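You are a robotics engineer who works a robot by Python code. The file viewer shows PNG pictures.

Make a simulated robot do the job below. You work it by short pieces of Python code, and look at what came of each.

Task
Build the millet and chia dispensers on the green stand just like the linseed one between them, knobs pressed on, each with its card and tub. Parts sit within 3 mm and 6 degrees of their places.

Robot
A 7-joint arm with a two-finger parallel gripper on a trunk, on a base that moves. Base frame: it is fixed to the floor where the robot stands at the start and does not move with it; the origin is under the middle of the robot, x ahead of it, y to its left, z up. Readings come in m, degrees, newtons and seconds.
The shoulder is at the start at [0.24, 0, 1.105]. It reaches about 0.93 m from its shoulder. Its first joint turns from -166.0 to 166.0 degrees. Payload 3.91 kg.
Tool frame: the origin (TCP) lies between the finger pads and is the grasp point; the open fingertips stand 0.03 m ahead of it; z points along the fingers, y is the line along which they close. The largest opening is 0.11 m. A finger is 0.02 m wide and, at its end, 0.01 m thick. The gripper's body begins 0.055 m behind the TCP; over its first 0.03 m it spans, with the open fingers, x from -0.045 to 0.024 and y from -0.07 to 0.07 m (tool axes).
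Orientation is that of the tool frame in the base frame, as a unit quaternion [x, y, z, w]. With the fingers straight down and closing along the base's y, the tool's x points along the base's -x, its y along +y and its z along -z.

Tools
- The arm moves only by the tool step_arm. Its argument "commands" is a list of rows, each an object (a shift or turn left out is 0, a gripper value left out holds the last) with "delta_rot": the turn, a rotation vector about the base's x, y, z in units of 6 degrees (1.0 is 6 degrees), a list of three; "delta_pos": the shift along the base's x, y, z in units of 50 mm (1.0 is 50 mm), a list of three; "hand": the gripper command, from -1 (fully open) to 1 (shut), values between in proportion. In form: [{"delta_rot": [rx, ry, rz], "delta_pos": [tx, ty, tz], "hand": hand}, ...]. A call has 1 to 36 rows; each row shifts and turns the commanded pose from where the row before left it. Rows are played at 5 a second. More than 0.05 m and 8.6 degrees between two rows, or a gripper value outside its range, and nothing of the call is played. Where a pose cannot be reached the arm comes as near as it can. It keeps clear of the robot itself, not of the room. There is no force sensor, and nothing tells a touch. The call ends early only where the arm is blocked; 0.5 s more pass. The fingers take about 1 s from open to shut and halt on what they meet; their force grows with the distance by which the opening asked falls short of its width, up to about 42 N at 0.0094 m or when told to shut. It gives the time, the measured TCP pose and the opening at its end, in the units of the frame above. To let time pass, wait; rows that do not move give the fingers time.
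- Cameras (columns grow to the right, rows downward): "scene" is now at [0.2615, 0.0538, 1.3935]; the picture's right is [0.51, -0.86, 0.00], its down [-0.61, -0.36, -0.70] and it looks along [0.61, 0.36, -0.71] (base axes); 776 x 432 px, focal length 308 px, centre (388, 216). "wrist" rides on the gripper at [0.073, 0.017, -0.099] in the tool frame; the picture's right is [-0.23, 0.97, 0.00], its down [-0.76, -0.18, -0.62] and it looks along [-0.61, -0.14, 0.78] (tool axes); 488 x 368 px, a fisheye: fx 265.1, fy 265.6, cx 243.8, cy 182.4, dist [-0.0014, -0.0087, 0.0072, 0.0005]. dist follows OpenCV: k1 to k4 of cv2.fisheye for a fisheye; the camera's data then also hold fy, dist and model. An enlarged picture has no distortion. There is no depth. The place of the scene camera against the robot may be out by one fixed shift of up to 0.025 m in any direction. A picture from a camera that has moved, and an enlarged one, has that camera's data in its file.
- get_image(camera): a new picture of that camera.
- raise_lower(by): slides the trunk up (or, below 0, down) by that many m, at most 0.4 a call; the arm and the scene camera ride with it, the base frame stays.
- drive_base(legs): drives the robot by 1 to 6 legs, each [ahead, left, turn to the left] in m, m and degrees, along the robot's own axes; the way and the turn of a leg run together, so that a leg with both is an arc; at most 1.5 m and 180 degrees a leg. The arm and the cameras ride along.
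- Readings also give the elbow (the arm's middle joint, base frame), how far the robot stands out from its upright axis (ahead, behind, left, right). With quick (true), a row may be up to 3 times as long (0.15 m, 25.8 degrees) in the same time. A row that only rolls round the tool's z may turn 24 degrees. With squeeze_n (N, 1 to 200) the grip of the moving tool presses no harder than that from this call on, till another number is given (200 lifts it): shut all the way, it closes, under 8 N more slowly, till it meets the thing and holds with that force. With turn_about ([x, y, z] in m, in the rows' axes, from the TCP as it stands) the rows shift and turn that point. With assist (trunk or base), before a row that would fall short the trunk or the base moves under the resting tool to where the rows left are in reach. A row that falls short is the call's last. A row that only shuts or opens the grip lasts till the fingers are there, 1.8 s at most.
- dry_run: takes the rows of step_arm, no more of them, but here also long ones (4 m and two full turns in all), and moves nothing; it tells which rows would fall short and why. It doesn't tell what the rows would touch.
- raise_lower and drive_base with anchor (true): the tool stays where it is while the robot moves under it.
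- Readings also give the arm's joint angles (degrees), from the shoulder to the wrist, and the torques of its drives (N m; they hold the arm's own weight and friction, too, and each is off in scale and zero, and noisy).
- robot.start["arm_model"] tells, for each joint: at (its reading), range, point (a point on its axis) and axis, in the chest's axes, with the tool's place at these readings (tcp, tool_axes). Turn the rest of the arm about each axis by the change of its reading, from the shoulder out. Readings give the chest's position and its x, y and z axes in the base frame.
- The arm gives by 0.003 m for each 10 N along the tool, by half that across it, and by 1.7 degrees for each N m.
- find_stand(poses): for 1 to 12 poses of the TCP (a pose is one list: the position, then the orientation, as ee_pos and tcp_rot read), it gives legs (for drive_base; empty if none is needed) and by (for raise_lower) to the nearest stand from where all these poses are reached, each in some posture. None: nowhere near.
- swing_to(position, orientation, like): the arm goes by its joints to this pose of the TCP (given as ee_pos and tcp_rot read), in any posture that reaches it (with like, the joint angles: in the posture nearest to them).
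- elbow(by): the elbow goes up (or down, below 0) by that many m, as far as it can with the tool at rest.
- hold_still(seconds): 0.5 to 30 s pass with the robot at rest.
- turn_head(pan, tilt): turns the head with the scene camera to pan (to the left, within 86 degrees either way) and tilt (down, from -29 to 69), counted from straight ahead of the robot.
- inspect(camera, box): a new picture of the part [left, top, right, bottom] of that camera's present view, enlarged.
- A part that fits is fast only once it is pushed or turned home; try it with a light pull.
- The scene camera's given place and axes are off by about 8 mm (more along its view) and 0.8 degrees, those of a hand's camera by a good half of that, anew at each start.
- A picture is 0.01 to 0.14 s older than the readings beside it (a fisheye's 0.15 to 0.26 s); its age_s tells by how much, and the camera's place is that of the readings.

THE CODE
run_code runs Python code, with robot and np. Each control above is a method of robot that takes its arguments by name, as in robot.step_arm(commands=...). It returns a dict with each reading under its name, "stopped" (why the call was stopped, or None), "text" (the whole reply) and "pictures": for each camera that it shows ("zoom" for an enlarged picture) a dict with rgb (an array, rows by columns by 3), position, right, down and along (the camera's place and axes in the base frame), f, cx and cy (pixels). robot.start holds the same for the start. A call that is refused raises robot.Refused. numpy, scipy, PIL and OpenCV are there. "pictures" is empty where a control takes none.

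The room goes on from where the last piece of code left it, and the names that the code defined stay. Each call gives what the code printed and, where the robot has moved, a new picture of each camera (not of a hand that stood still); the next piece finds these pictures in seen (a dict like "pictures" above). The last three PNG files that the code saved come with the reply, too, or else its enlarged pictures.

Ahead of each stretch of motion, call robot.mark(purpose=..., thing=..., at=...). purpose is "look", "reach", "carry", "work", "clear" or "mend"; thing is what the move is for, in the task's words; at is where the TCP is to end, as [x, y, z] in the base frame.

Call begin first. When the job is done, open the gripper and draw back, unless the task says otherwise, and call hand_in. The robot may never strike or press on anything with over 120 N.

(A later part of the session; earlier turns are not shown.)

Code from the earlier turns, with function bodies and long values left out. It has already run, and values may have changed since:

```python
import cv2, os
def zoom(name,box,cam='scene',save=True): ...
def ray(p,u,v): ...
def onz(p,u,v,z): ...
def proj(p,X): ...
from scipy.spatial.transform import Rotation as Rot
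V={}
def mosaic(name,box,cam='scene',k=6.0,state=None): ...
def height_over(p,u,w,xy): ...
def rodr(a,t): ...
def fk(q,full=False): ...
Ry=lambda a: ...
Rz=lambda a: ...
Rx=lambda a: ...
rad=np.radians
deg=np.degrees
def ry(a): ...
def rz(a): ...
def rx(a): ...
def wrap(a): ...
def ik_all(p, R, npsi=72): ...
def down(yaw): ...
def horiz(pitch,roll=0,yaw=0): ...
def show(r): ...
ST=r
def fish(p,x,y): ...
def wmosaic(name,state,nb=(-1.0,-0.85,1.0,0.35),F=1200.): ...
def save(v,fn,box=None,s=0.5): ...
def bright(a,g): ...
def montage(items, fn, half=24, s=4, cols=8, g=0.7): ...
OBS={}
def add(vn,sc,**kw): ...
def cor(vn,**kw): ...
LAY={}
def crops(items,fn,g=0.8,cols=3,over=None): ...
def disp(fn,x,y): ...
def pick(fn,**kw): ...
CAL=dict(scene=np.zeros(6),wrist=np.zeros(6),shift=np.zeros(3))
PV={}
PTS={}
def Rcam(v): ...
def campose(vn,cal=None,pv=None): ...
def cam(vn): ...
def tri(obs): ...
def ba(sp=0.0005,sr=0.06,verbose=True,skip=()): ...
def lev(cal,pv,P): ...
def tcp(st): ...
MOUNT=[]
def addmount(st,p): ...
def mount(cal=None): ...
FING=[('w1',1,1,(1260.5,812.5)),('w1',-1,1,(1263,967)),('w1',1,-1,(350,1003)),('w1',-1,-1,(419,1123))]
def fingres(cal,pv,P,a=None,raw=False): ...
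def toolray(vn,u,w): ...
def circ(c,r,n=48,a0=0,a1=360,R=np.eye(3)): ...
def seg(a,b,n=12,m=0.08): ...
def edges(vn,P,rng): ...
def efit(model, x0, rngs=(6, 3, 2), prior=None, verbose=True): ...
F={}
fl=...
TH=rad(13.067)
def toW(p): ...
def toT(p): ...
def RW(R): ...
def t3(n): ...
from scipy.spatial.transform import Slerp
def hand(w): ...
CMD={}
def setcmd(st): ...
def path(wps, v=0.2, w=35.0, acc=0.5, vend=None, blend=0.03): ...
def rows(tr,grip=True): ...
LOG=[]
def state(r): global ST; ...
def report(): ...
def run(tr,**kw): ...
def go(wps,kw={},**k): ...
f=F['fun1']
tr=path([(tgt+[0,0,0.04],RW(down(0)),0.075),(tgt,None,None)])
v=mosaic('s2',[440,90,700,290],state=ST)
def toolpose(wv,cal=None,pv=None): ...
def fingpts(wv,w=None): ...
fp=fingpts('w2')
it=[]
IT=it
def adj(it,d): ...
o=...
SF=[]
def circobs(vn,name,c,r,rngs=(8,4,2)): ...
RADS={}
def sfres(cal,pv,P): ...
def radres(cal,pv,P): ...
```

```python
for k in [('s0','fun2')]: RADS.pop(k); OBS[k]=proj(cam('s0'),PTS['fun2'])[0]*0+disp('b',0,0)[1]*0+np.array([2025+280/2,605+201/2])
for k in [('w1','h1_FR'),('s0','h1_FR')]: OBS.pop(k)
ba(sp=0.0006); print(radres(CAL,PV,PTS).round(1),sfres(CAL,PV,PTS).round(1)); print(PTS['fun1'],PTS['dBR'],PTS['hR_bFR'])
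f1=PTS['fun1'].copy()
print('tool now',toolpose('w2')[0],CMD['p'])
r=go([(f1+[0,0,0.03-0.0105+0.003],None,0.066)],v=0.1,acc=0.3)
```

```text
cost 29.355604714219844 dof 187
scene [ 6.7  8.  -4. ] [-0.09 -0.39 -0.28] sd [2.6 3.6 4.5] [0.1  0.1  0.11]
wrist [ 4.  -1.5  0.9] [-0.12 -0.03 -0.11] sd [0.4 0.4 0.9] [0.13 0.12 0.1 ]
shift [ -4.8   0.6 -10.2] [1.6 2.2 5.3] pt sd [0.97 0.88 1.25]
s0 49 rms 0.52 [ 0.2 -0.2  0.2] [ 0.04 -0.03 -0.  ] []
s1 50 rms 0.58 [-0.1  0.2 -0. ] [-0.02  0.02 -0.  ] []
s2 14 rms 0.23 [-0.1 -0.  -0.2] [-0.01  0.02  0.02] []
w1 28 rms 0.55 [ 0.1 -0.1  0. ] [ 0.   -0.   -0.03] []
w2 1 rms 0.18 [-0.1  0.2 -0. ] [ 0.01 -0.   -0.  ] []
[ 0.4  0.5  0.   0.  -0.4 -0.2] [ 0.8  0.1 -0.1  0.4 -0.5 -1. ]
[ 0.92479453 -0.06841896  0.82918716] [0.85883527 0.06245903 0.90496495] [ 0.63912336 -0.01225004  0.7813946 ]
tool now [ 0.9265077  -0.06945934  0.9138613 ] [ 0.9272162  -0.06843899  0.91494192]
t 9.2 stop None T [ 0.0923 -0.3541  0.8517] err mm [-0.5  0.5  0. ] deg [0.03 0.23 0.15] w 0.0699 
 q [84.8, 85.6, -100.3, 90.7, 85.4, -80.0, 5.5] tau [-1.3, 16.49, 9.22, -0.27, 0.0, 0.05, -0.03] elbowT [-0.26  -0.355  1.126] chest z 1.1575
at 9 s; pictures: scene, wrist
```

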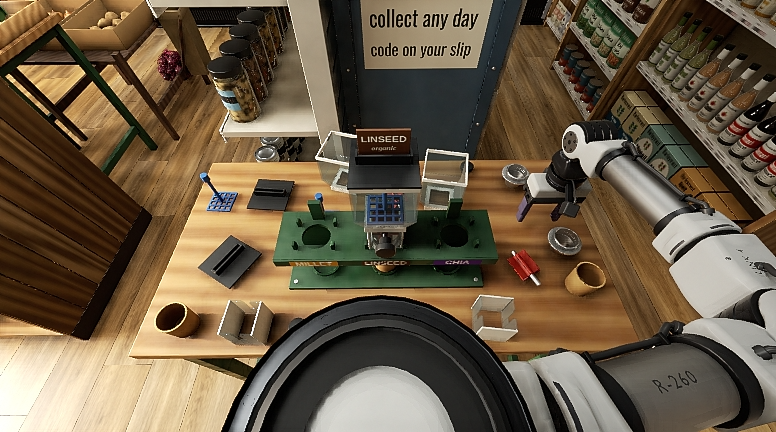

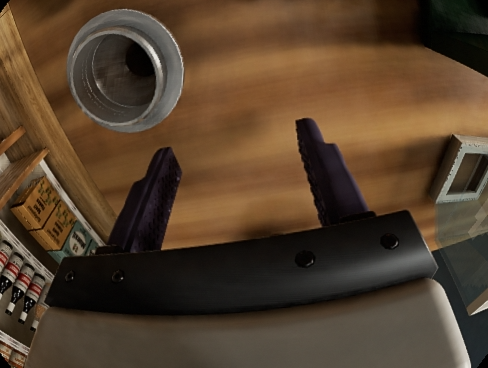

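```python
print(r['text'])
v=wmosaic('w3',ST,nb=(-0.95,-0.95,1.2,0.3)); addmount(ST,v); print(np.array(MOUNT).round(4))
v=mosaic('s3',[440,150,680,290],state=ST)
save(V['w3'],'a.png',s=0.6); save(V['s3'],'b.png',s=1)
print(toT(toolpose('w3')[0]))
```

```text
t: 9.2
ee_pos: [0.9242, -0.068, 0.8517]
tcp_rot: [-0.115, 0.993, 0.0, -0.002]
grip_width: 0.0699
joint angles: [84.8, 85.6, -100.3, 90.7, 85.4, -80.0, 5.5]
joint torques: [-1.3, 16.49, 9.22, -0.27, 0.0, 0.05, -0.03]
elbow: [0.5807, -0.1482, 1.1265]
joints allow a turn about the tool's z of: [170.0, -170.0]
trunk travel left (down, up): [-0.675, 0.007]
robot x, y, heading: [0.2031, 0.1344, 12.1]
stands out: [0.708, 0.34, 0.34, 0.423]
chest position: [0.3423, 0.1618, 1.1575]
chest axes: [[0.9777, 0.2101, 0.0], [-0.2101, 0.9777, 0.0], [0.0, 0.0, 1.0]]
head pan, tilt: [-0.1, 54.9]
[[ 0.0741  0.0192 -0.0979 -0.4785 -0.6025  1.7244]
 [ 0.0737  0.0182 -0.0991 -0.4783 -0.602   1.7219]
 [ 0.0752  0.0175 -0.0997 -0.4792 -0.6014  1.7234]
 [ 0.0733  0.0164 -0.0982 -0.4801 -0.6035  1.723 ]]
[ 0.09322275 -0.35553594  0.85128419]
at 9 s; pictures: a.png, b.png
```

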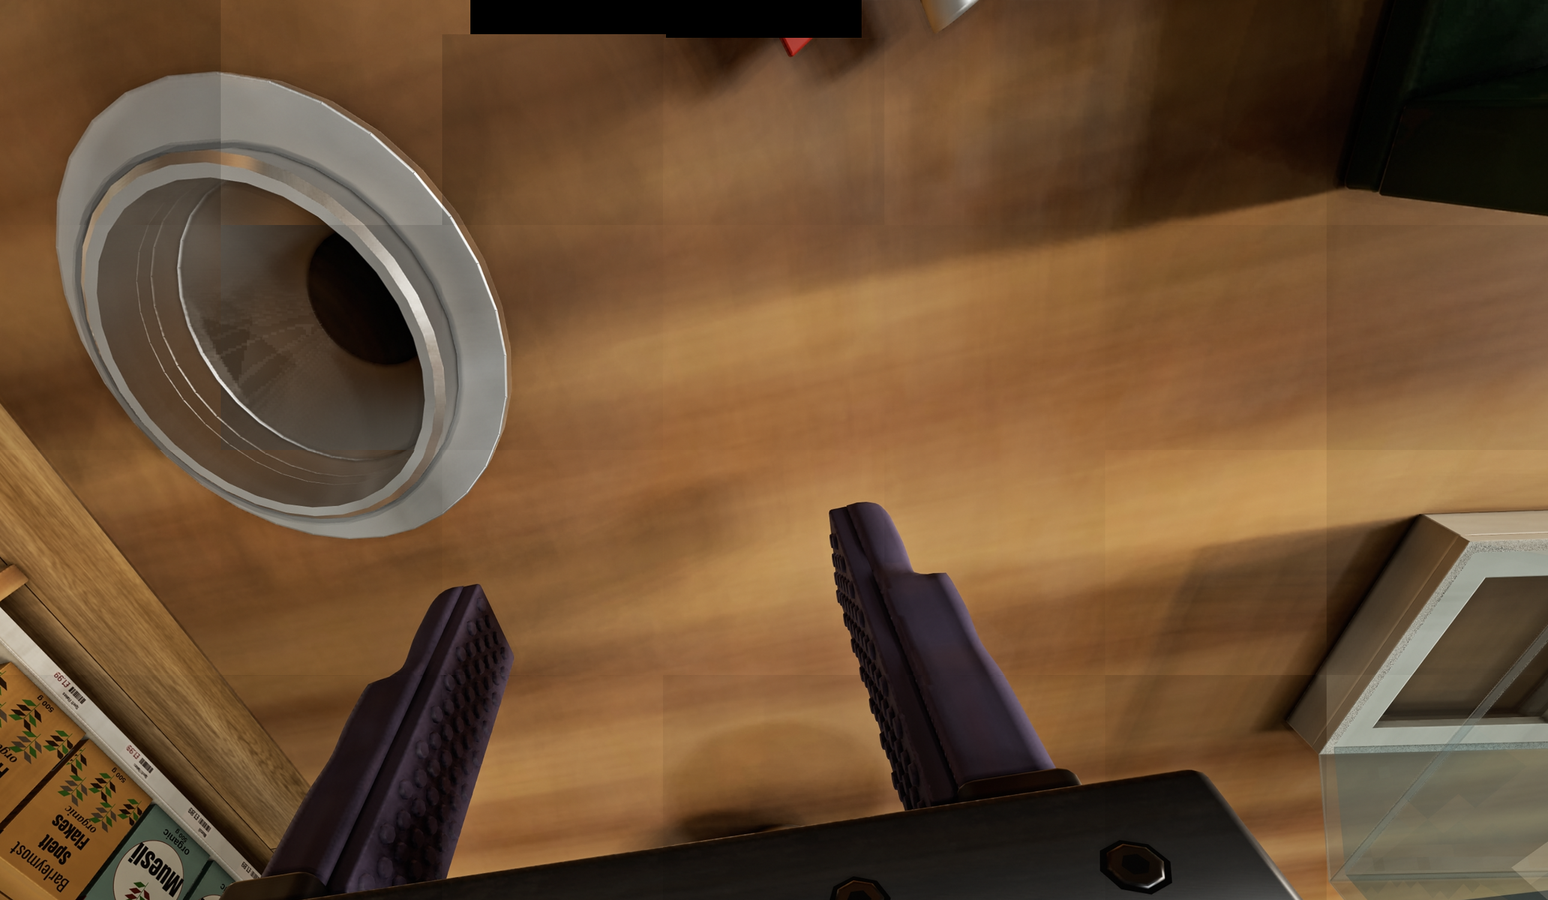

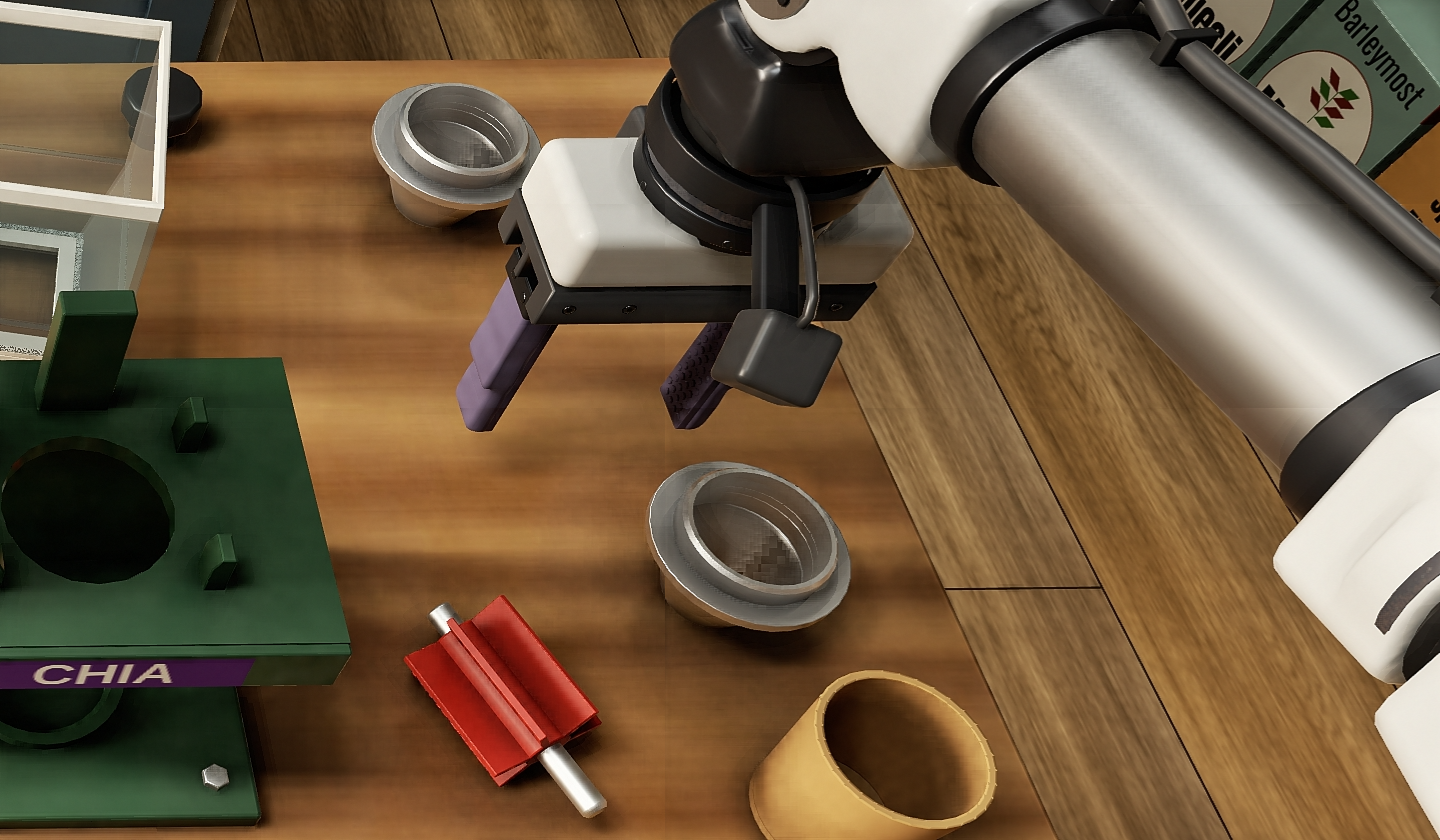

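```python
c0=tri([('s3',(761,527)),('w3',(255/.6,340/.6))]); print(c0,toT(c0))
def mdl(x):
    R=Rot.from_rotvec([x[4],x[5],0]).as_matrix()
    return [(vn,circ(x[:3],x[3],R=R)) for vn in('s3','w3')]
c0=onz(cam('s3'),761,527,0.829)
x=efit(mdl,[*c0,.0245,0,0],rngs=(12,6,3,2)); print(toT(x[:3]),deg(x[4:]))
R=Rot.from_rotvec([x[4],x[5],0]).as_matrix()
crops([('w3',470,510,400,0.95),('s3',750,545,127,3)],'b.png',over=[circ(x[:3],x[3],R=R),(circ(x[:3]-R[:,2]*.0105,fl[1],R=R),(0,255,0))])
fp=fingpts('w3'); it=[]
for vn in('w3','s3'):
    for k,y in fp.items(): it.append((vn,str(k),*proj(cam(vn),y)[0]))
for n in ['dBR','dFR','bR','pR_BL','pR_BR','pR_FR','gR_FR','gR_BR','r1_Rn','r1_Rf','r1_Hf','r1_Hn','h2_FR','h2_BR']: it.append(('s3',n,*proj(cam('s3'),PTS[n])[0]))
montage(it,'a.png',g=0.55); IT=it
```

```text
[ 0.87552649 -0.12797252  0.83386388] [ 0.03132067 -0.40153795  0.83386388]
{'s3': (0.81, 0.58), 'w3': (1.27, 0.5)} [ 0.8793 -0.1303  0.8292  0.0247  0.0415 -0.002 ]
[ 0.03442806 -0.40464979  0.82916287] [ 2.37686147 -0.1129175 ]
at 9 s; pictures: b.png, a.png
```

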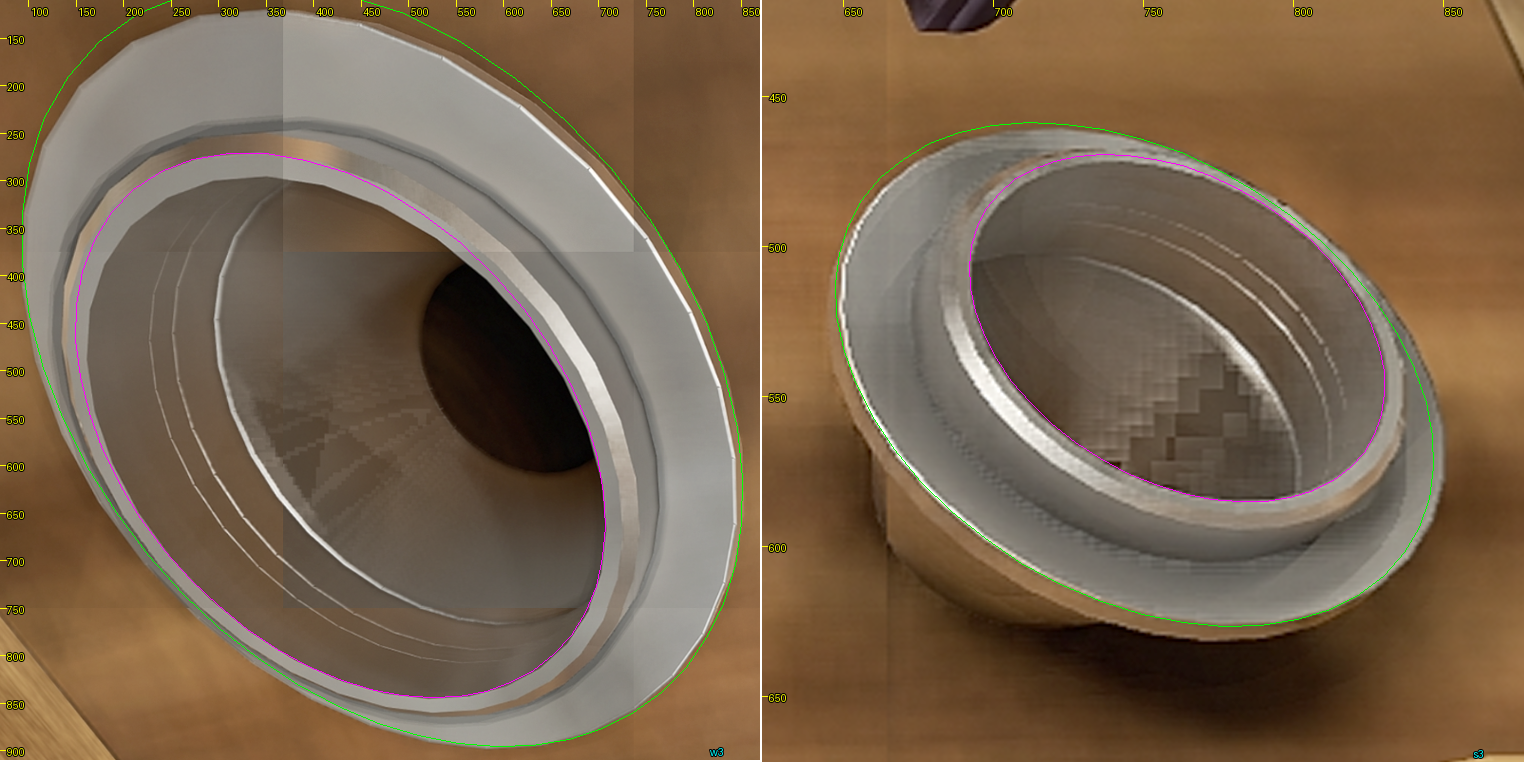

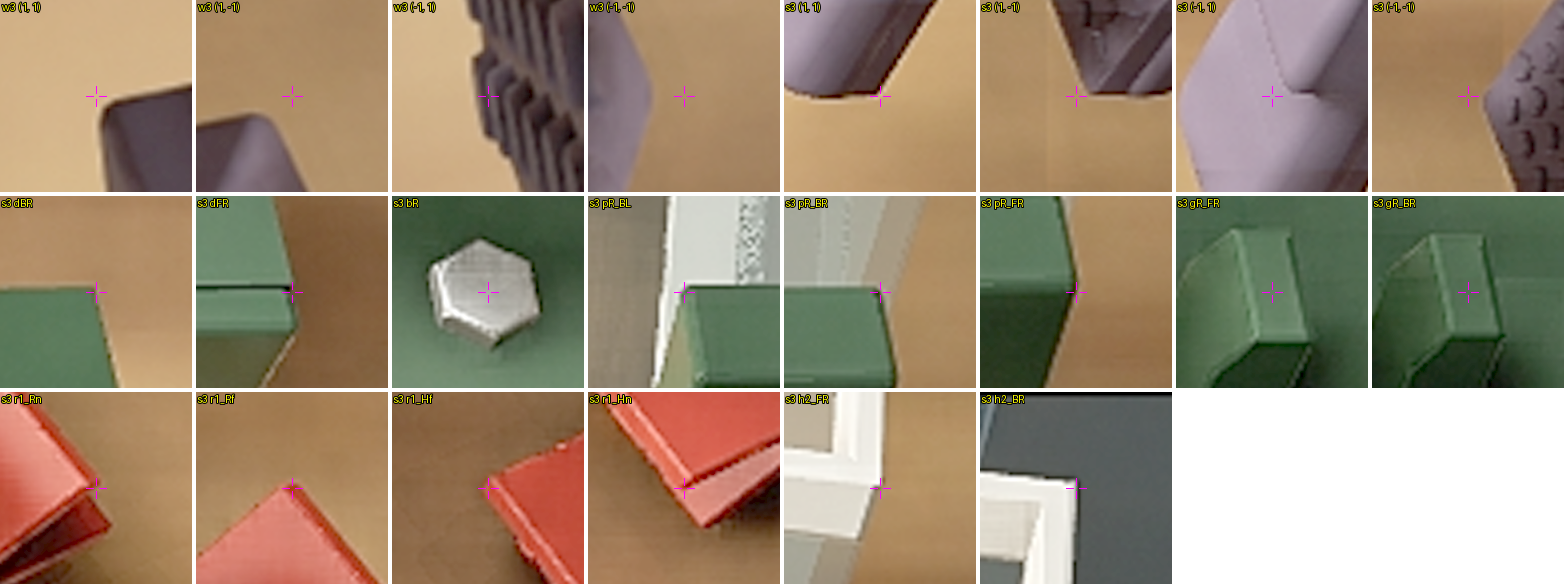

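```python
o=adj(IT,[(.7,2),(-7,3.5),None,(-7.5,-1),(-.5,-.7),(2.5,0),None,(3,.5),(0,-1.5),(0,-1.5),(-.3,-1.3),(0,-2),(0,-1.5),(0,-1.5),(.5,-1.7),(0,-1.5),(0,-1.2),(0,-1.5),(0,-1.2),(.5,-1.2),(.5,-1.2),(.5,-2)])
def addobs(o):
    for (vn,n),x in o.items():
        if n[0]=='(':
            sx,sy=eval(n); (FING if vn[0]=='w' else SF).append((vn,sx,sy,tuple(x)))
        else: OBS[(vn,n)]=x
addobs(o)
LAY['b']=([('w3',470,510,400,0.95),('s3',750,545,127,3)],2,762)
pts=[disp('b',*p)[1] for p in [(266,176),(86,350),(604,525),(430,697),(143,205),(562,370),(130,500),(590,620),(270,640),(400,212)]]
def circpts(vn,pts,z):
    Q=np.array([onz(cam(vn),*p,z)[:2] for p in pts]); s=np.linalg.lstsq(np.c_[2*Q,np.ones(len(Q))],(Q**2).sum(1),rcond=None)[0]; return np.array([s[0],s[1],z]),np.sqrt(s[2]+s[0]**2+s[1]**2)
c,rr=circpts('w3',pts,0.829); print(c,rr)
print(circobs('w3','fun1b',c,rr,(5,3,2)),circobs('s3','fun1b',x[:3],.0245,(3,2)))
ba(sp=0.0007); print(radres(CAL,PV,PTS).round(1),sfres(CAL,PV,PTS).round(1)); print(PTS['fun1'],PTS['fun1b'],PTS['dBR'],PTS['hR_bFR']); print(toolpose('w3')[0],mount()[0])
c=PTS['fun1b']
crops([('w3',470,510,400,0.95),('s3',750,545,127,3)],'b.png',over=[circ(c,.0243),(circ(c-[0,0,.0105],.036),(0,255,0)),(circ(c-[0,0,.0105],.027),(0,255,255))])
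```

```text
[ 0.87995006 -0.12989994  0.829     ] 0.024056854144316454
[ 0.880155   -0.13006781  0.02392897] [ 0.8788982  -0.1304539   0.02427624]
cost 32.53860436550564 dof 230
scene [ 6.6  8.1 -4.4] [-0.06 -0.42 -0.32] sd [2.6 3.6 4.5] [0.1 0.1 0.1]
wrist [ 4.4 -1.7  0.1] [-0.16 -0.02 -0.14] sd [0.3 0.3 0.7] [0.12 0.12 0.09]
shift [ -5.3   0.8 -10.2] [1.7 2.3 5.3] pt sd [0.9  0.77 1.18]
s0 49 rms 0.53 [ 0.3 -0.2  0.2] [ 0.04 -0.03 -0.01] []
s1 50 rms 0.59 [-0.2  0.2  0.1] [-0.02  0.02 -0.01] []
s2 14 rms 0.16 [-0.1 -0.  -0.1] [-0.    0.01  0.01] []
s3 15 rms 0.27 [-0.1 -0.1 -0.3] [-0.01  0.02  0.01] []
w1 28 rms 0.55 [ 0.2 -0.2 -0. ] [ 0.   -0.   -0.02] []
w2 1 rms 0.23 [0.2 0.3 0.1] [ 0.   -0.01 -0.  ] []
w3 1 rms 0.14 [-0.3 -0.  -0.1] [ 0.    0.01 -0.01] []
[ 0.2  0.2 -0.2 -0.2 -0.6 -0.2  0.1  0.6] [ 0.8  0.1 -0.1  0.4 -0.5 -0.9  0.5  0.5  0.2  0.1 -0.2 -0.3]
[ 0.92472499 -0.06791638  0.82942981] [ 0.87960149 -0.13054423  0.82790391] [0.85853707 0.06298957 0.9052852 ] [ 0.63884186 -0.01192999  0.78157331]
[ 0.92506896 -0.06920524  0.85121233] [ 0.07435907  0.02239568 -0.09756591]
at 9 s; pictures: b.png
```

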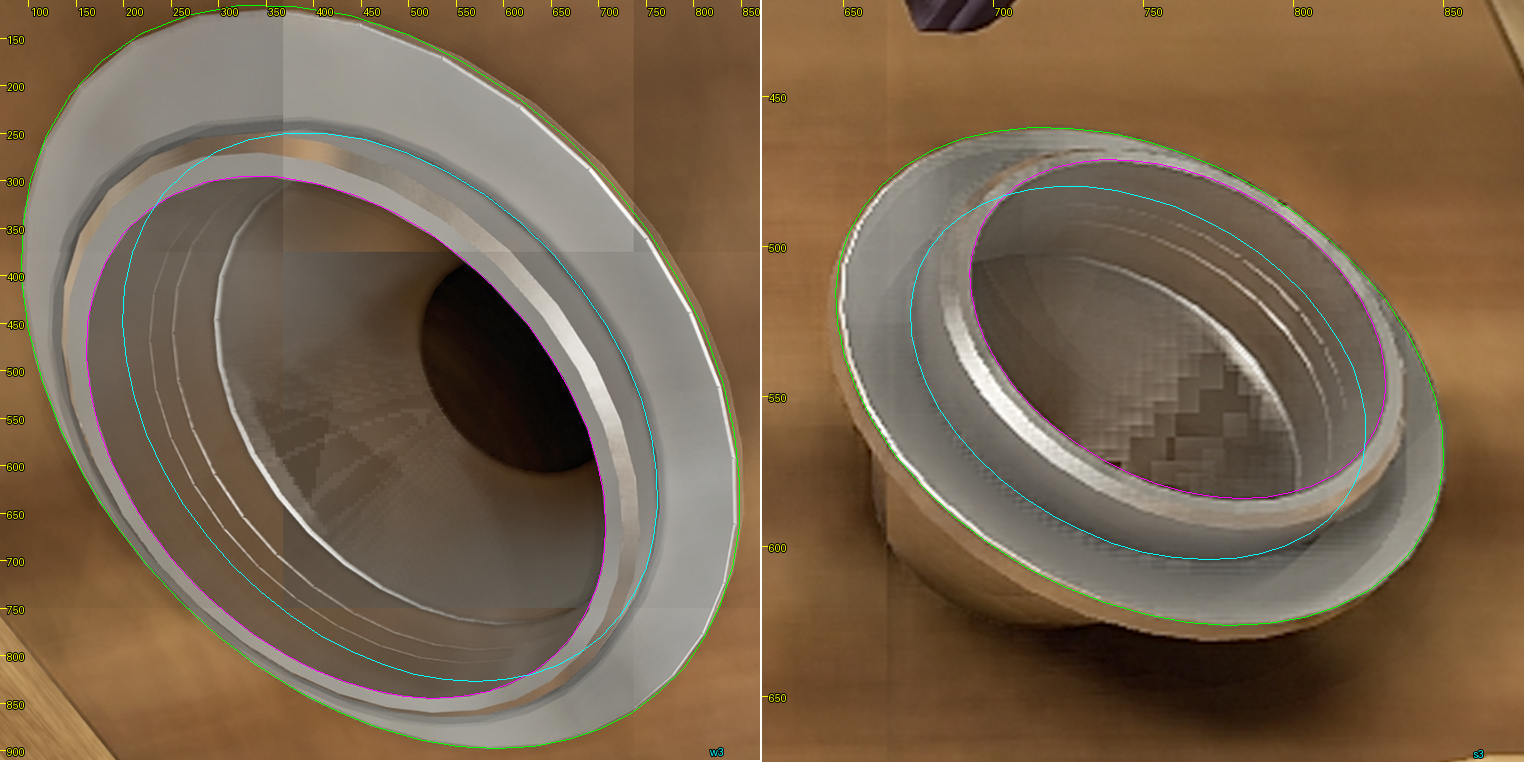

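```python
print([round(x['hand'],3) for x in rows(tr)] if False else '')
def path(wps,v=0.2,w=35.,acc=0.5,vend=None,blend=0.03,width=None,wat=0,slow=None):
    # wps: list of (posW,R or None); the opening is ordered once, at fraction wat of the way; slow=(dist,speed) for the last stretch
    Ps=[CMD['p']];Rs=[CMD['R']]
    for p,R in wps: Ps.append(np.array(p,float));Rs.append(Rs[-1] if R is None else R)
    Ps=np.array(Ps); rot=Rot.from_matrix(np.array(Rs))
    L=[max(np.linalg.norm(Ps[i+1]-Ps[i]),deg((rot[i+1]*rot[i].inv()).magnitude())*v/w,1e-5) for i in range(len(wps))]
    S=np.r_[0,np.cumsum(L)]; sl=Slerp(S,rot); tot=S[-1]
    def at(s):
        b=max(0,min(blend,s,tot-s)); ss=np.clip(s+b*np.linspace(-1,1,9),0,tot)
        return np.array([np.interp(ss,S,Ps[:,k]).mean() for k in range(3)]),sl(ss).mean().as_matrix(),(width if width is not None and s>=wat*tot else CMD['w'])
    ss=np.linspace(0,tot,600); vv=np.minimum(v,np.minimum(np.sqrt(2*acc*ss+1e-4),np.sqrt(2*(vend or acc)*(tot-ss)+1e-4)))
    if slow: vv=np.minimum(vv,np.sqrt(slow[1]**2+2*0.25*np.maximum(0,tot-slow[0]-ss)))
    tt=np.r_[0,np.cumsum(np.diff(ss)/((vv[1:]+vv[:-1])/2))]; n=max(1,int(np.ceil(tt[-1]/0.2)))
    return [at(min(tot,np.interp(tt[-1]*(i+1)/n,tt,ss))) for i in range(n)]
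def grip(w,**kw):
    r=robot.step_arm(commands=[dict(hand=hand(w))],**kw); state(r); CMD['w']=w; report(); return r
c=PTS['fun1b'].copy(); c[2]=0.8287
g=c+[0,0,0.0225]
robot.mark(purpose='mend',thing='funnel',at=list(g))
r=go([(CMD['p']+[0,0,0.035],None),(g+[0,0,0.035],None),(g,None)],v=0.12,acc=0.3,blend=0.015,width=0.09,slow=(0.012,0.025))
```

```text
t 11.6 stop None T [ 0.0324 -0.4057  0.8527] err mm [-2.3 -0.7  1.5] deg [0.03 0.23 0.15] w 0.09 
 q [93.9, 86.5, -101.1, 92.6, 86.0, -79.3, -1.7] tau [-1.17, 16.54, 9.16, 0.43, -0.13, 0.1, 0.02] elbowT [-0.318 -0.361  1.127] chest z 1.1562
at 12 s; pictures: scene, wrist
```

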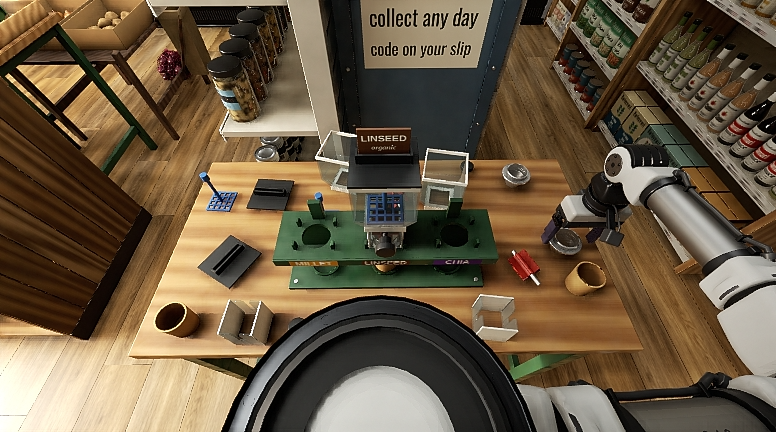

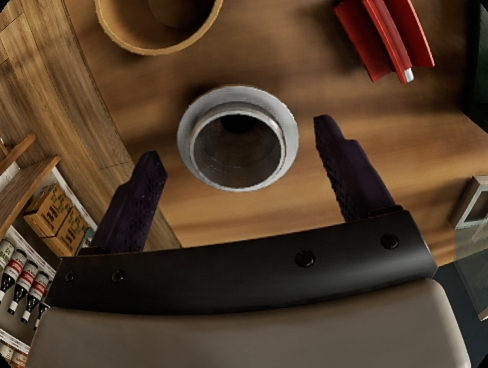

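```python
def wtool(name):
    # a view whose frame is the tool frame
    v=dict(V[name]); p,R=mount(); v.update(position=p,right=R[:,0],down=R[:,1],along=R[:,2],cam='tool'); v.pop('R',None); V[name+'t']=v
CAL['tool']=np.zeros(6)
_campose=campose
def campose(vn,cal=None,pv=None):
    if V[vn]['cam']=='tool': return mount(cal)
    return _campose(vn,cal,pv)
def wlook(name,nb=(-0.5,-0.65,0.5,0.2),F=1200.):
    v=wmosaic(name,ST,nb=nb,F=F); addmount(ST,v); wtool(name); p,R=toolpose(name)
    print(name,'tool T',toT(p).round(4),'vs cmd',((p-CMD['p'])@rz(TH)*1e3).round(1),deg(Rot.from_matrix(R@CMD['R'].T).as_rotvec()@rz(TH)).round(2)); return p,R
p,R=wlook('w4',nb=(-0.32,-0.5,0.32,0.1))
c=PTS['fun1b']
x=efit(lambda x:[('w4',circ(x,.0243))],[c[0],c[1],.8285],rngs=(10,5,2)); print('in tool',((x-p)@R*1e3).round(1))
crops([('w4',360,380,330,1.5)],'a.png',over=[circ(x,.0243),(circ(x-[0,0,.0105],.036),(0,255,0)),(circ(x-[0,0,.0105],.027),(0,255,255))])
print(np.array(MOUNT).round(4))
```

```text
w4 tool T [ 0.033  -0.4063  0.8531] vs cmd [-1.7 -1.3  1.9] [-0.04  0.2   0.19]
{'w4': (0.22, 0.88)} [ 0.8795 -0.131   0.8285]
in tool [-1.6  0.9 24.6]
[[ 0.0741  0.0192 -0.0979 -0.4785 -0.6025  1.7244]
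 [ 0.0737  0.0182 -0.0991 -0.4783 -0.602   1.7219]
 [ 0.0752  0.0175 -0.0997 -0.4792 -0.6014  1.7234]
 [ 0.0733  0.0164 -0.0982 -0.4801 -0.6035  1.723 ]
 [ 0.0733  0.0172 -0.0992 -0.4787 -0.6037  1.7215]]
at 12 s; pictures: a.png
```

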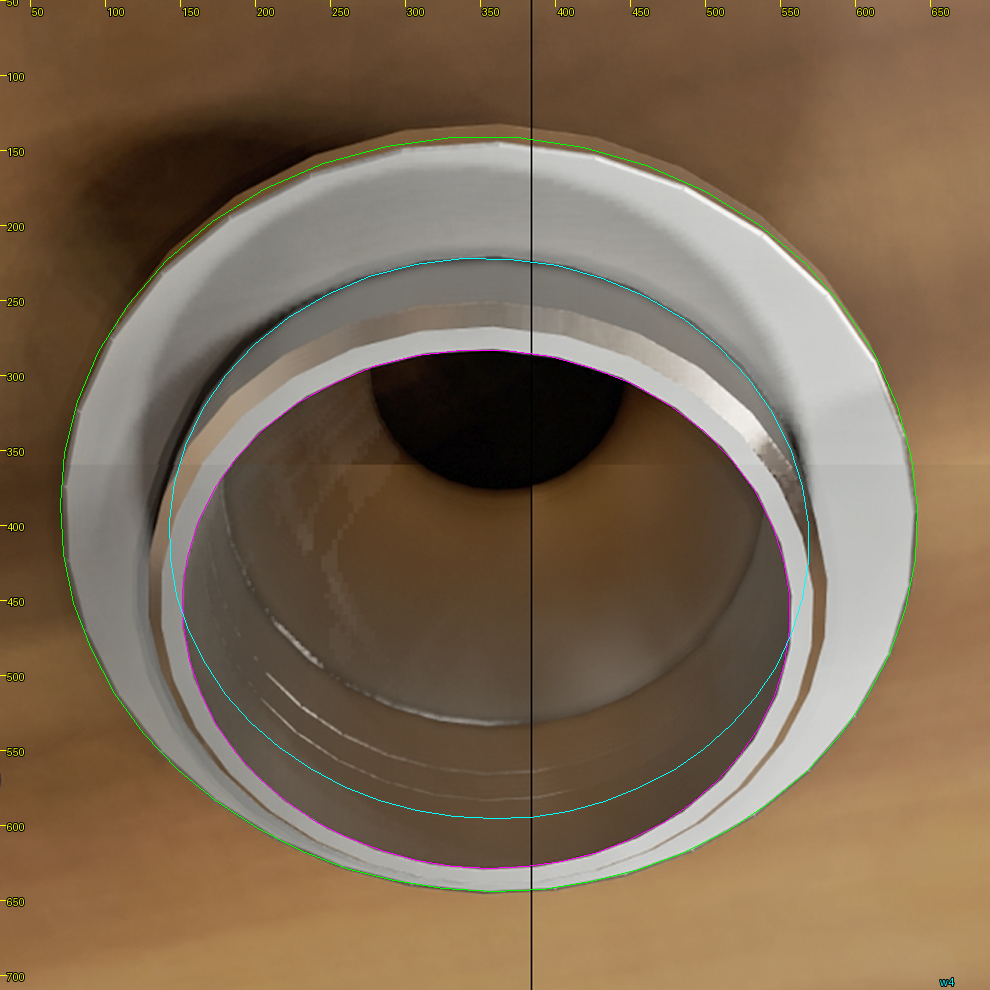

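```python
def step(dT=(0,0,0),rT=(0,0,0)):
    return (CMD['p']+rz(TH)@np.array(dT,float),Rot.from_rotvec(rz(TH)@rad(rT)).as_matrix()@CMD['R'],CMD['w'])
def close(dT=None,rT=(0,0,0),n=20,w=0.0):
    rs=[]
    if dT is not None:
        s=step(dT,rT); rs=rows([s],False); CMD['p'],CMD['R']=s[0],s[1]
    r=robot.step_arm(commands=rs+[dict(hand=hand(w))],squeeze_n=n); state(r); CMD['w']=w; report(); return r
robot.mark(purpose='reach',thing='funnel',at=list(CMD['p']+[.0015,0,-.0025]))
r=close((0.0015,0.0008,-0.0025),n=20)
p,R=wlook('w5',nb=(-0.32,-0.5,0.32,0.1))
x=efit(lambda x:[('w5',circ(x,.0243))],[.8795,-.131,.8285],rngs=(10,5,2)); print('in tool',((x-p)@R*1e3).round(1))
crops([('w5',380,380,360,1.3)],'a.png',over=[circ(x,.0243),(circ(x-[0,0,.0105],.036),(0,255,0))])
```

```text
t 14.3 stop None T [ 0.0351 -0.4029  0.8485] err mm [-1.1  1.3 -0.2] deg [0.01 0.11 0.03] w 0.0537 
 q [93.5, 86.2, -101.2, 92.4, 85.6, -79.1, -1.4] tau [-0.94, 15.9, 8.56, 0.26, -0.07, 0.05, 0.0] elbowT [-0.317 -0.36   1.126] chest z 1.1563
w5 tool T [ 0.0358 -0.4035  0.8486] vs cmd [-0.4  0.7 -0.1] [0.01 0.16 0.09]
{'w5': (9.0, 0.19)} [ 0.8788 -0.1308  0.8301]
in tool [ 1.9 -1.5 18.6]
at 14 s; pictures: scene, wrist, a.png
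```

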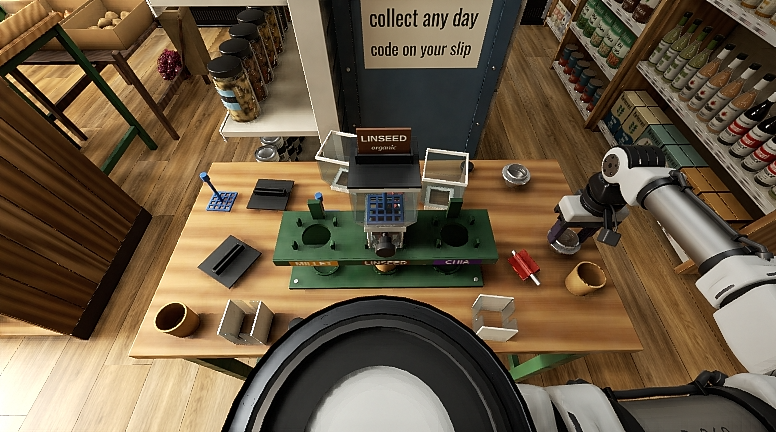

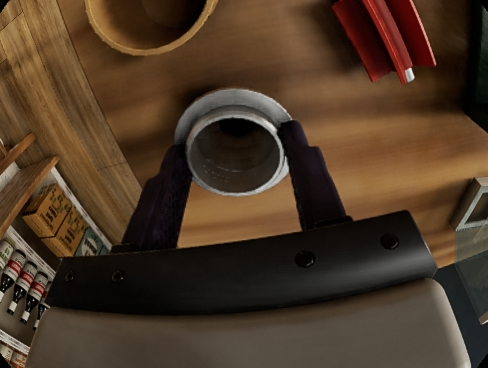

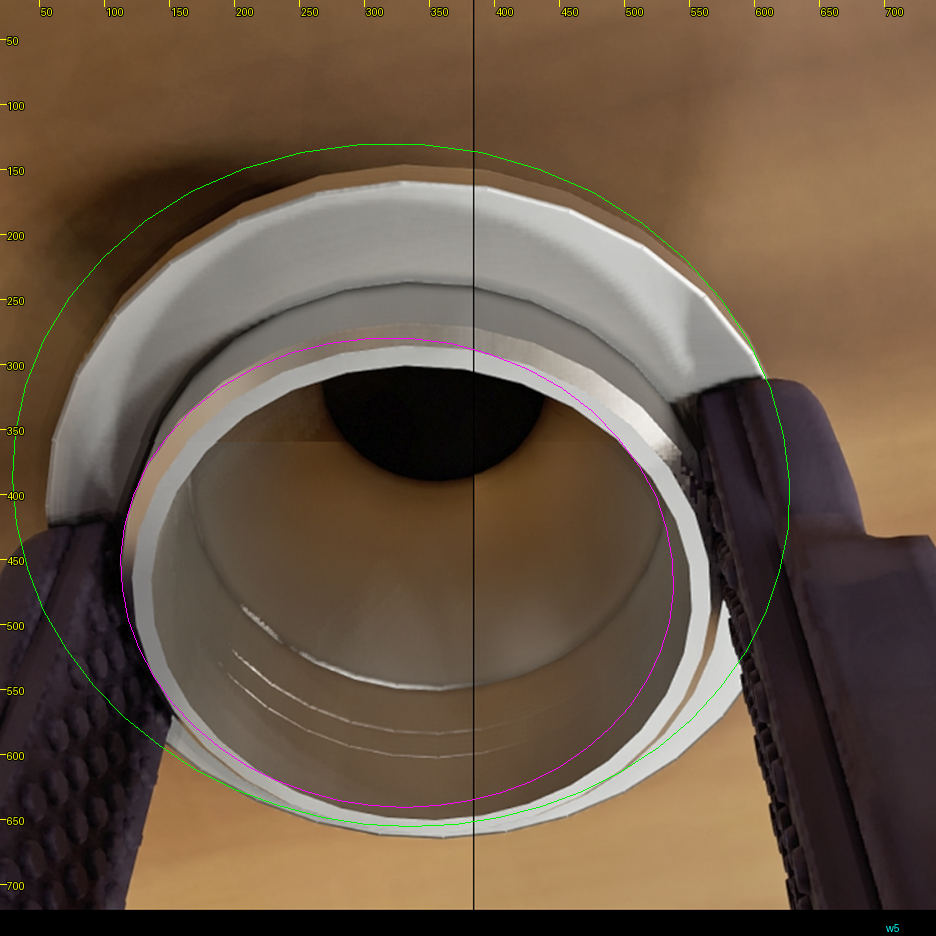

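```python
x5=efit(lambda x:[('w5t',circ(x,.0243))],[-.0005,0.0005,.0225],rngs=(10,5,2)); print((x5*1e3).round(1))
x4=efit(lambda x:[('w4t',circ(x,.0243))],[-.0016,0.0009,.0246],rngs=(5,2)); print((x4*1e3).round(1))
crops([('w5t',380,380,360,1.0)],'a.png',over=[circ(x5,.0243),(circ(x5+[0,0,.0105],.036),(0,255,0))])
def fkW(st):
    p,R=fk(rad(st['joint angles'])); C=np.array(st['chest axes']).T; return np.array(st['chest position'])+C@p,C@R
for s in LOG: print(s['t'],((fkW(s)[0]-s['ee_pos'])*1e3).round(1),s['chest position'])
```

```text
{'w5t': (9.0, 0.19)} [0.0001 0.0005 0.0203]
[ 0.1  0.5 20.3]
{'w4t': (0.17, 0.94)} [-0.0017  0.0008  0.0245]
[-1.7  0.8 24.5]
7.5 [-0.   0.6  0.8] [0.3416, 0.1622, 1.1564]
9.2 [ 1.2 -0.3  0.2] [0.3423, 0.1618, 1.1575]
11.6 [-0.5  0.  -0.9] [0.3415, 0.1611, 1.1562]
14.3 [ 0.  -1.3  0.8] [0.3414, 0.1612, 1.1563]
at 14 s; pictures: a.png
```

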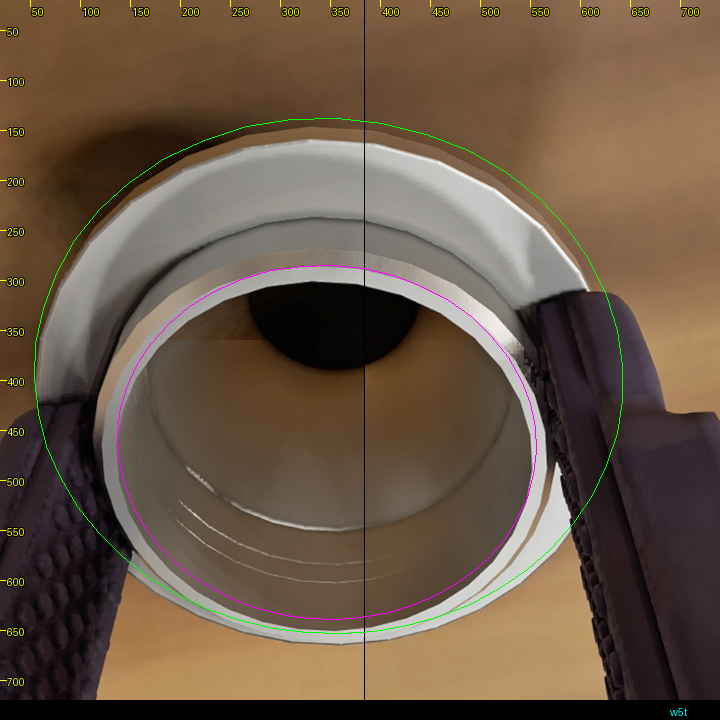

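```python
from scipy.optimize import differential_evolution
def grads(vn,sig):
    v=V[vn]; key=('g',sig)
    if key not in v:
        im=cv2.GaussianBlur(np.sqrt(v['rgb'].astype(np.float32)+4)*16,(0,0),sig)
        gx=cv2.Sobel(im,cv2.CV_32F,1,0,ksize=3)/8; gy=cv2.Sobel(im,cv2.CV_32F,0,1,ksize=3)/8
        v[key]=(gx,gy)
    return v[key]
def gsearch(model,x0,span,sig=1.8,cap=5.,seed=0,pop=20,it=60):
    cams={}; x0=np.array(x0,float); span=np.array(span,float)
    def score(x):
        s=0;n=0
        for vn,L in model(x):
            if vn not in cams: cams[vn]=cam(vn)
            P=proj(cams[vn],L); T=np.gradient(P,axis=0); T/=np.linalg.norm(T,axis=1)[:,None]
            gx,gy=grads(vn,sig); H,W=gx.shape[:2]; i=np.clip(P[:,1].round().astype(int),0,H-1); j=np.clip(P[:,0].round().astype(int),0,W-1)
            g=np.linalg.norm(-T[:,1:2]*gx[i,j]+T[:,0:1]*gy[i,j],axis=1)
            s+=np.tanh(g/cap).sum(); n+=len(g)
        return -s/n
    r=differential_evolution(score,list(zip(x0-span,x0+span)),popsize=pop,maxiter=it,seed=seed,polish=False,tol=1e-3,x0=x0,init='sobol')
    return r.x,-r.fun
def fit(model,x0,span,rngs=(3,2),**k):
    x,s=gsearch(model,x0,span,**k); print('score',round(s,2),end=' '); return efit(model,x,rngs=rngs,prior=np.array(span))
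def funm(vn,s=1):
    return lambda x:[(vn,circ(x[:3],.0243)),(vn,circ(x[:3],.0260,a0=-60,a1=60,n=16)),(vn,circ(x[:3]+[0,0,.0105],.0357,a0=-50,a1=50,n=16))]
x5=fit(funm('w5t'),[0,0,.022],[.004,.004,.004]); x4=fit(funm('w4t'),[0,0,.024],[.004,.004,.004])
crops([('w5t',380,380,360,1.0)],'a.png',over=[L for _,L in funm('w5t')(x5)])
```

```text
score 0.97 {'w5t': (0.28, 0.88)} [-0.0017 -0.0003  0.0205]
score 0.98 {'w4t': (0.32, 0.85)} [-0.0017  0.0008  0.0245]
at 14 s; pictures: a.png
```

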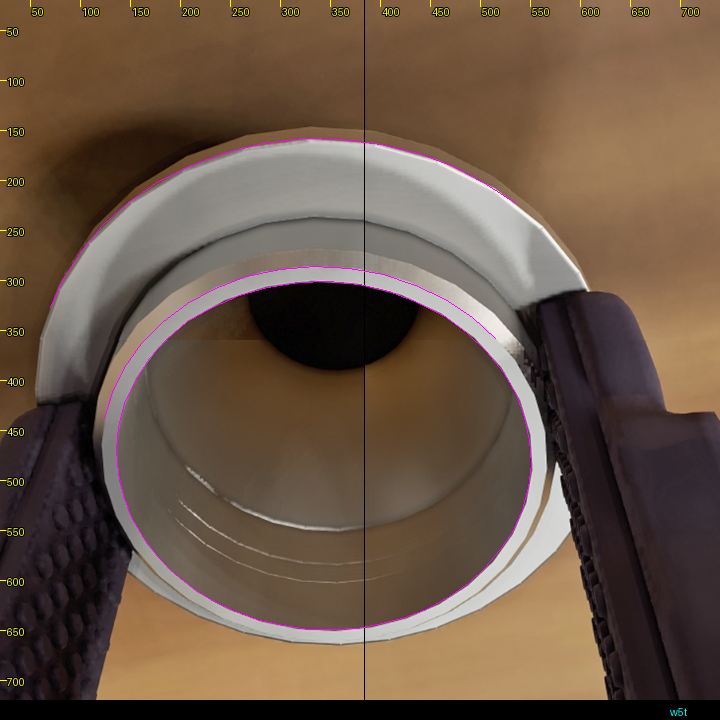

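```python
P=PTS; zd=np.mean([P[k][2] for k in('dFL','dFR','dBL','dBR')]); zt=np.mean([P[k][2] for k in('hR_bFR','hL_bFR','hL_bBR')]); print('deck',zd,'table',zt)
c=np.mean([P['gR_'+k] for k in('FL','FR','BL','BR')],0)
hR=efit(lambda x:[(vn,circ([x[0],x[1],zd],x[2])) for vn in('s0','s1','w1')],[*c[:2],.028],rngs=(3,2))
c=onz(cam('s1'),1176,763,zd)
hL=efit(lambda x:[(vn,circ([x[0],x[1],zd],x[2])) for vn in('s0','s1')],[c[0],c[1],.028])
TH=np.arctan2(*(hL-hR)[[1,0]])-np.pi/2; TO=np.r_[(hL[:2]+hR[:2])/2,0]; YS=np.linalg.norm(hL[:2]-hR[:2])/2; print(deg(TH),TO,YS)
def armpts(st):
    p,R,pts,ax=fk(rad(st['joint angles']),True); C=np.array(st['chest axes']).T; c=np.array(st['chest position']); return c+pts@C.T,ax@C.T,c+C@p,C@R
pts,ax,p,R=armpts(V['s2']['state'])
fa=ax[4]; Wp=pts[5]; Rf=np.c_[ax[5],np.cross(fa,ax[5]),fa]
ov=[(circ(Wp-fa*d,r_,R=Rf),c_) for d,r_,c_ in[(0.0,.05,(255,0,0)),(0.06,.05,(0,255,0)),(0.1,.04,(0,255,255)),(0.2,.04,(0,255,255)),(0.25,.05,(0,255,0))]]
def boxl(c,h,R=np.eye(3)):
    c=np.array(c,float); s=np.array([[-1,-1,-1],[1,-1,-1],[1,1,-1],[-1,1,-1],[-1,-1,-1],[-1,-1,1],[1,-1,1],[1,-1,-1],[1,-1,1],[1,1,1],[1,1,-1],[1,1,1],[-1,1,1],[-1,1,-1],[-1,1,1],[-1,-1,1]]); return c+(s*h)@R.T
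ov+=[(boxl(p+R@[0,0,-.082],[.025,.07,.027],R),(255,255,0)),(boxl(p+R@[0.083,0.02,-.11],[.022,.02,.022],R),(255,0,255)),(circ(p+R@[0,0,-.13],.042,R=R),(255,128,0))]
crops([('s2',1000,560,560,1.0)],'a.png',over=ov)
# min-norm simulation of the first move
def jac(q):
    p,R,pts,ax=fk(q,True); return p,R,np.r_[np.cross(ax,p-pts).T,ax.T]
def simq(q,poses,chest,C,W=np.ones(7)):
    out=[]
    for pw,Rw in poses:
        pt=C.T@(pw-chest); Rt=C.T@Rw
        for it in range(60):
            p,R,J=jac(q); e=np.r_[pt-p,Rot.from_matrix(Rt@R.T).as_rotvec()]
            if np.abs(e).max()<1e-5: break
            e*=min(1,0.02/np.abs(e).max()); Jw=J*W; q=q+W*(Jw.T@np.linalg.solve(Jw@Jw.T+1e-5*np.eye(6),e))
        out.append(q)
    return np.array(out)
s0=V['w1']['state']; s1=LOG[0]
ps=[(np.array(s0['ee_pos'])*(1-t)+np.array(s1['ee_pos'])*t,tcp(s1)[1]) for t in np.linspace(0.1,1,10)]
print(deg(simq(rad(s0['joint angles']),ps,np.array(s1['chest position']),np.array(s1['chest axes']).T)[-1]).round(1),s1['joint angles'])
```

```text
deck 0.9052609417442934 table 0.7815212317896627
{'s0': (0.18, 0.92), 's1': (0.33, 0.92), 'w1': (0.33, 0.9)} [0.7835 0.1222 0.0279]
{'s0': (0.2, 0.88), 's1': (0.28, 0.88)} [0.7221 0.3841 0.0279]
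13.190276748590595 [0.75277913 0.25311658 0.        ] 0.13449419825479123
[ 85.6  84.6 -90.3  92.1  84.5 -90.    5.4] [85.3, 90.2, -95.6, 92.2, 89.9, -84.5, 5.8]
at 14 s; pictures: a.png
```

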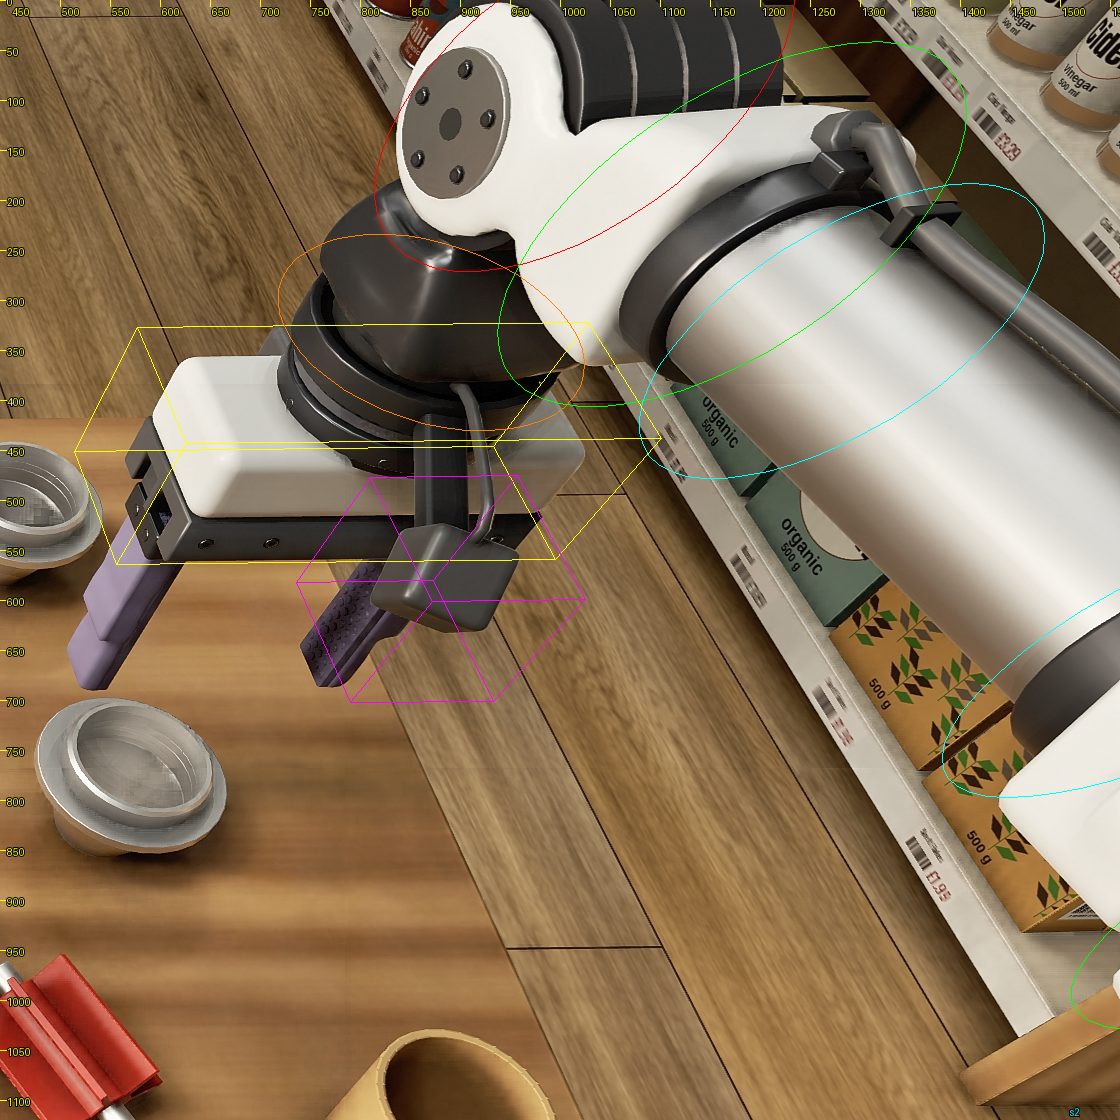

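```python
c0,c1=cam('s0'),cam('s1')
print('grate1 head',toT(tri([('s0',(604,394)),('s1',(505,396))])),'grate2 head',toT(tri([('s0',(1072,562)),('s1',(1192,516))])))
print('lid1',[toT(onz(c1,2*u,2*w,zt+.012)).round(3) for u,w in[(418,209),(524,215),(496,305),(380,297)]])
print('lid2',[toT(onz(c1,2*u,2*w,zt+.012)).round(3) for u,w in[(334,377),(434,433),(333,537),(235,473)]])
print('knob2',toT(tri([('s0',(1883,640)),('s1',(2080,338))])),'knob1',toT(onz(c0,801,1088,zt+.025)))
print('tubs',toT(tri([('s0',(297,879)),('s1',(310,1243))])),toT(tri([('s0',(2458,1250)),('s1',(2822,990))])))
print('cards',[toT(onz(c0,2*u,2*w,zt+.052)).round(3) for u,w in[(438,537),(526,559),(699,606),(799,629)]])
print('rot2 tip',toT(onz(cam('w1'),1033/.6,633/.6,zt+.021)),toT(onz(cam('w1'),1025/.6,590/.6,zt+.021)))
for n in ['h1_FL','h1_BL','h2_FL','h2_BR','hL_FL','hL_BR','hR_FL','hR_BR','cTL','lFL','lBR','fun2']: print(n,t3(n).round(3))
```

```text
grate1 head [0.18113695 0.42210194 0.88582862] grate2 head [0.12036418 0.1487614  0.88267709]
lid1 [array([0.251, 0.342, 0.794]), array([0.243, 0.245, 0.794]), array([0.143, 0.252, 0.794]), array([0.152, 0.351, 0.794])]
lid2 [array([0.074, 0.368, 0.794]), array([0.023, 0.277, 0.794]), array([-0.06 ,  0.331,  0.794]), array([-0.009,  0.418,  0.794])]
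knob2 [ 0.27994416 -0.22308876  0.80728522] knob1 [-0.14311999  0.17244176  0.80652123]
tubs [-0.13434292  0.39663531  0.84631964] [-0.05733131 -0.41384557  0.83997071]
cards [array([-0.147,  0.136,  0.834]), array([-0.146,  0.066,  0.834]), array([-0.148, -0.064,  0.834]), array([-0.146, -0.134,  0.834])]
rot2 tip [ 0.22267636 -0.01519425  0.80252123] [ 0.1785628  -0.02893537  0.80252123]
h1_FL [0.208 0.16  0.913]
h1_BL [0.301 0.133 0.913]
h2_FL [ 0.14  -0.082  0.911]
h2_BR [ 0.219 -0.196  0.91 ]
hL_FL [-0.169  0.297  0.855]
hL_BR [-0.11   0.233  0.855]
hR_FL [-0.164 -0.17   0.856]
hR_BR [-0.11  -0.239  0.855]
cTL [0.003 0.035 1.161]
lFL [-0.048  0.049  1.106]
lBR [ 0.05  -0.049  1.106]
fun2 [ 0.237 -0.343  0.83 ]
at 14 s; pictures: none, as the robot has not moved
```

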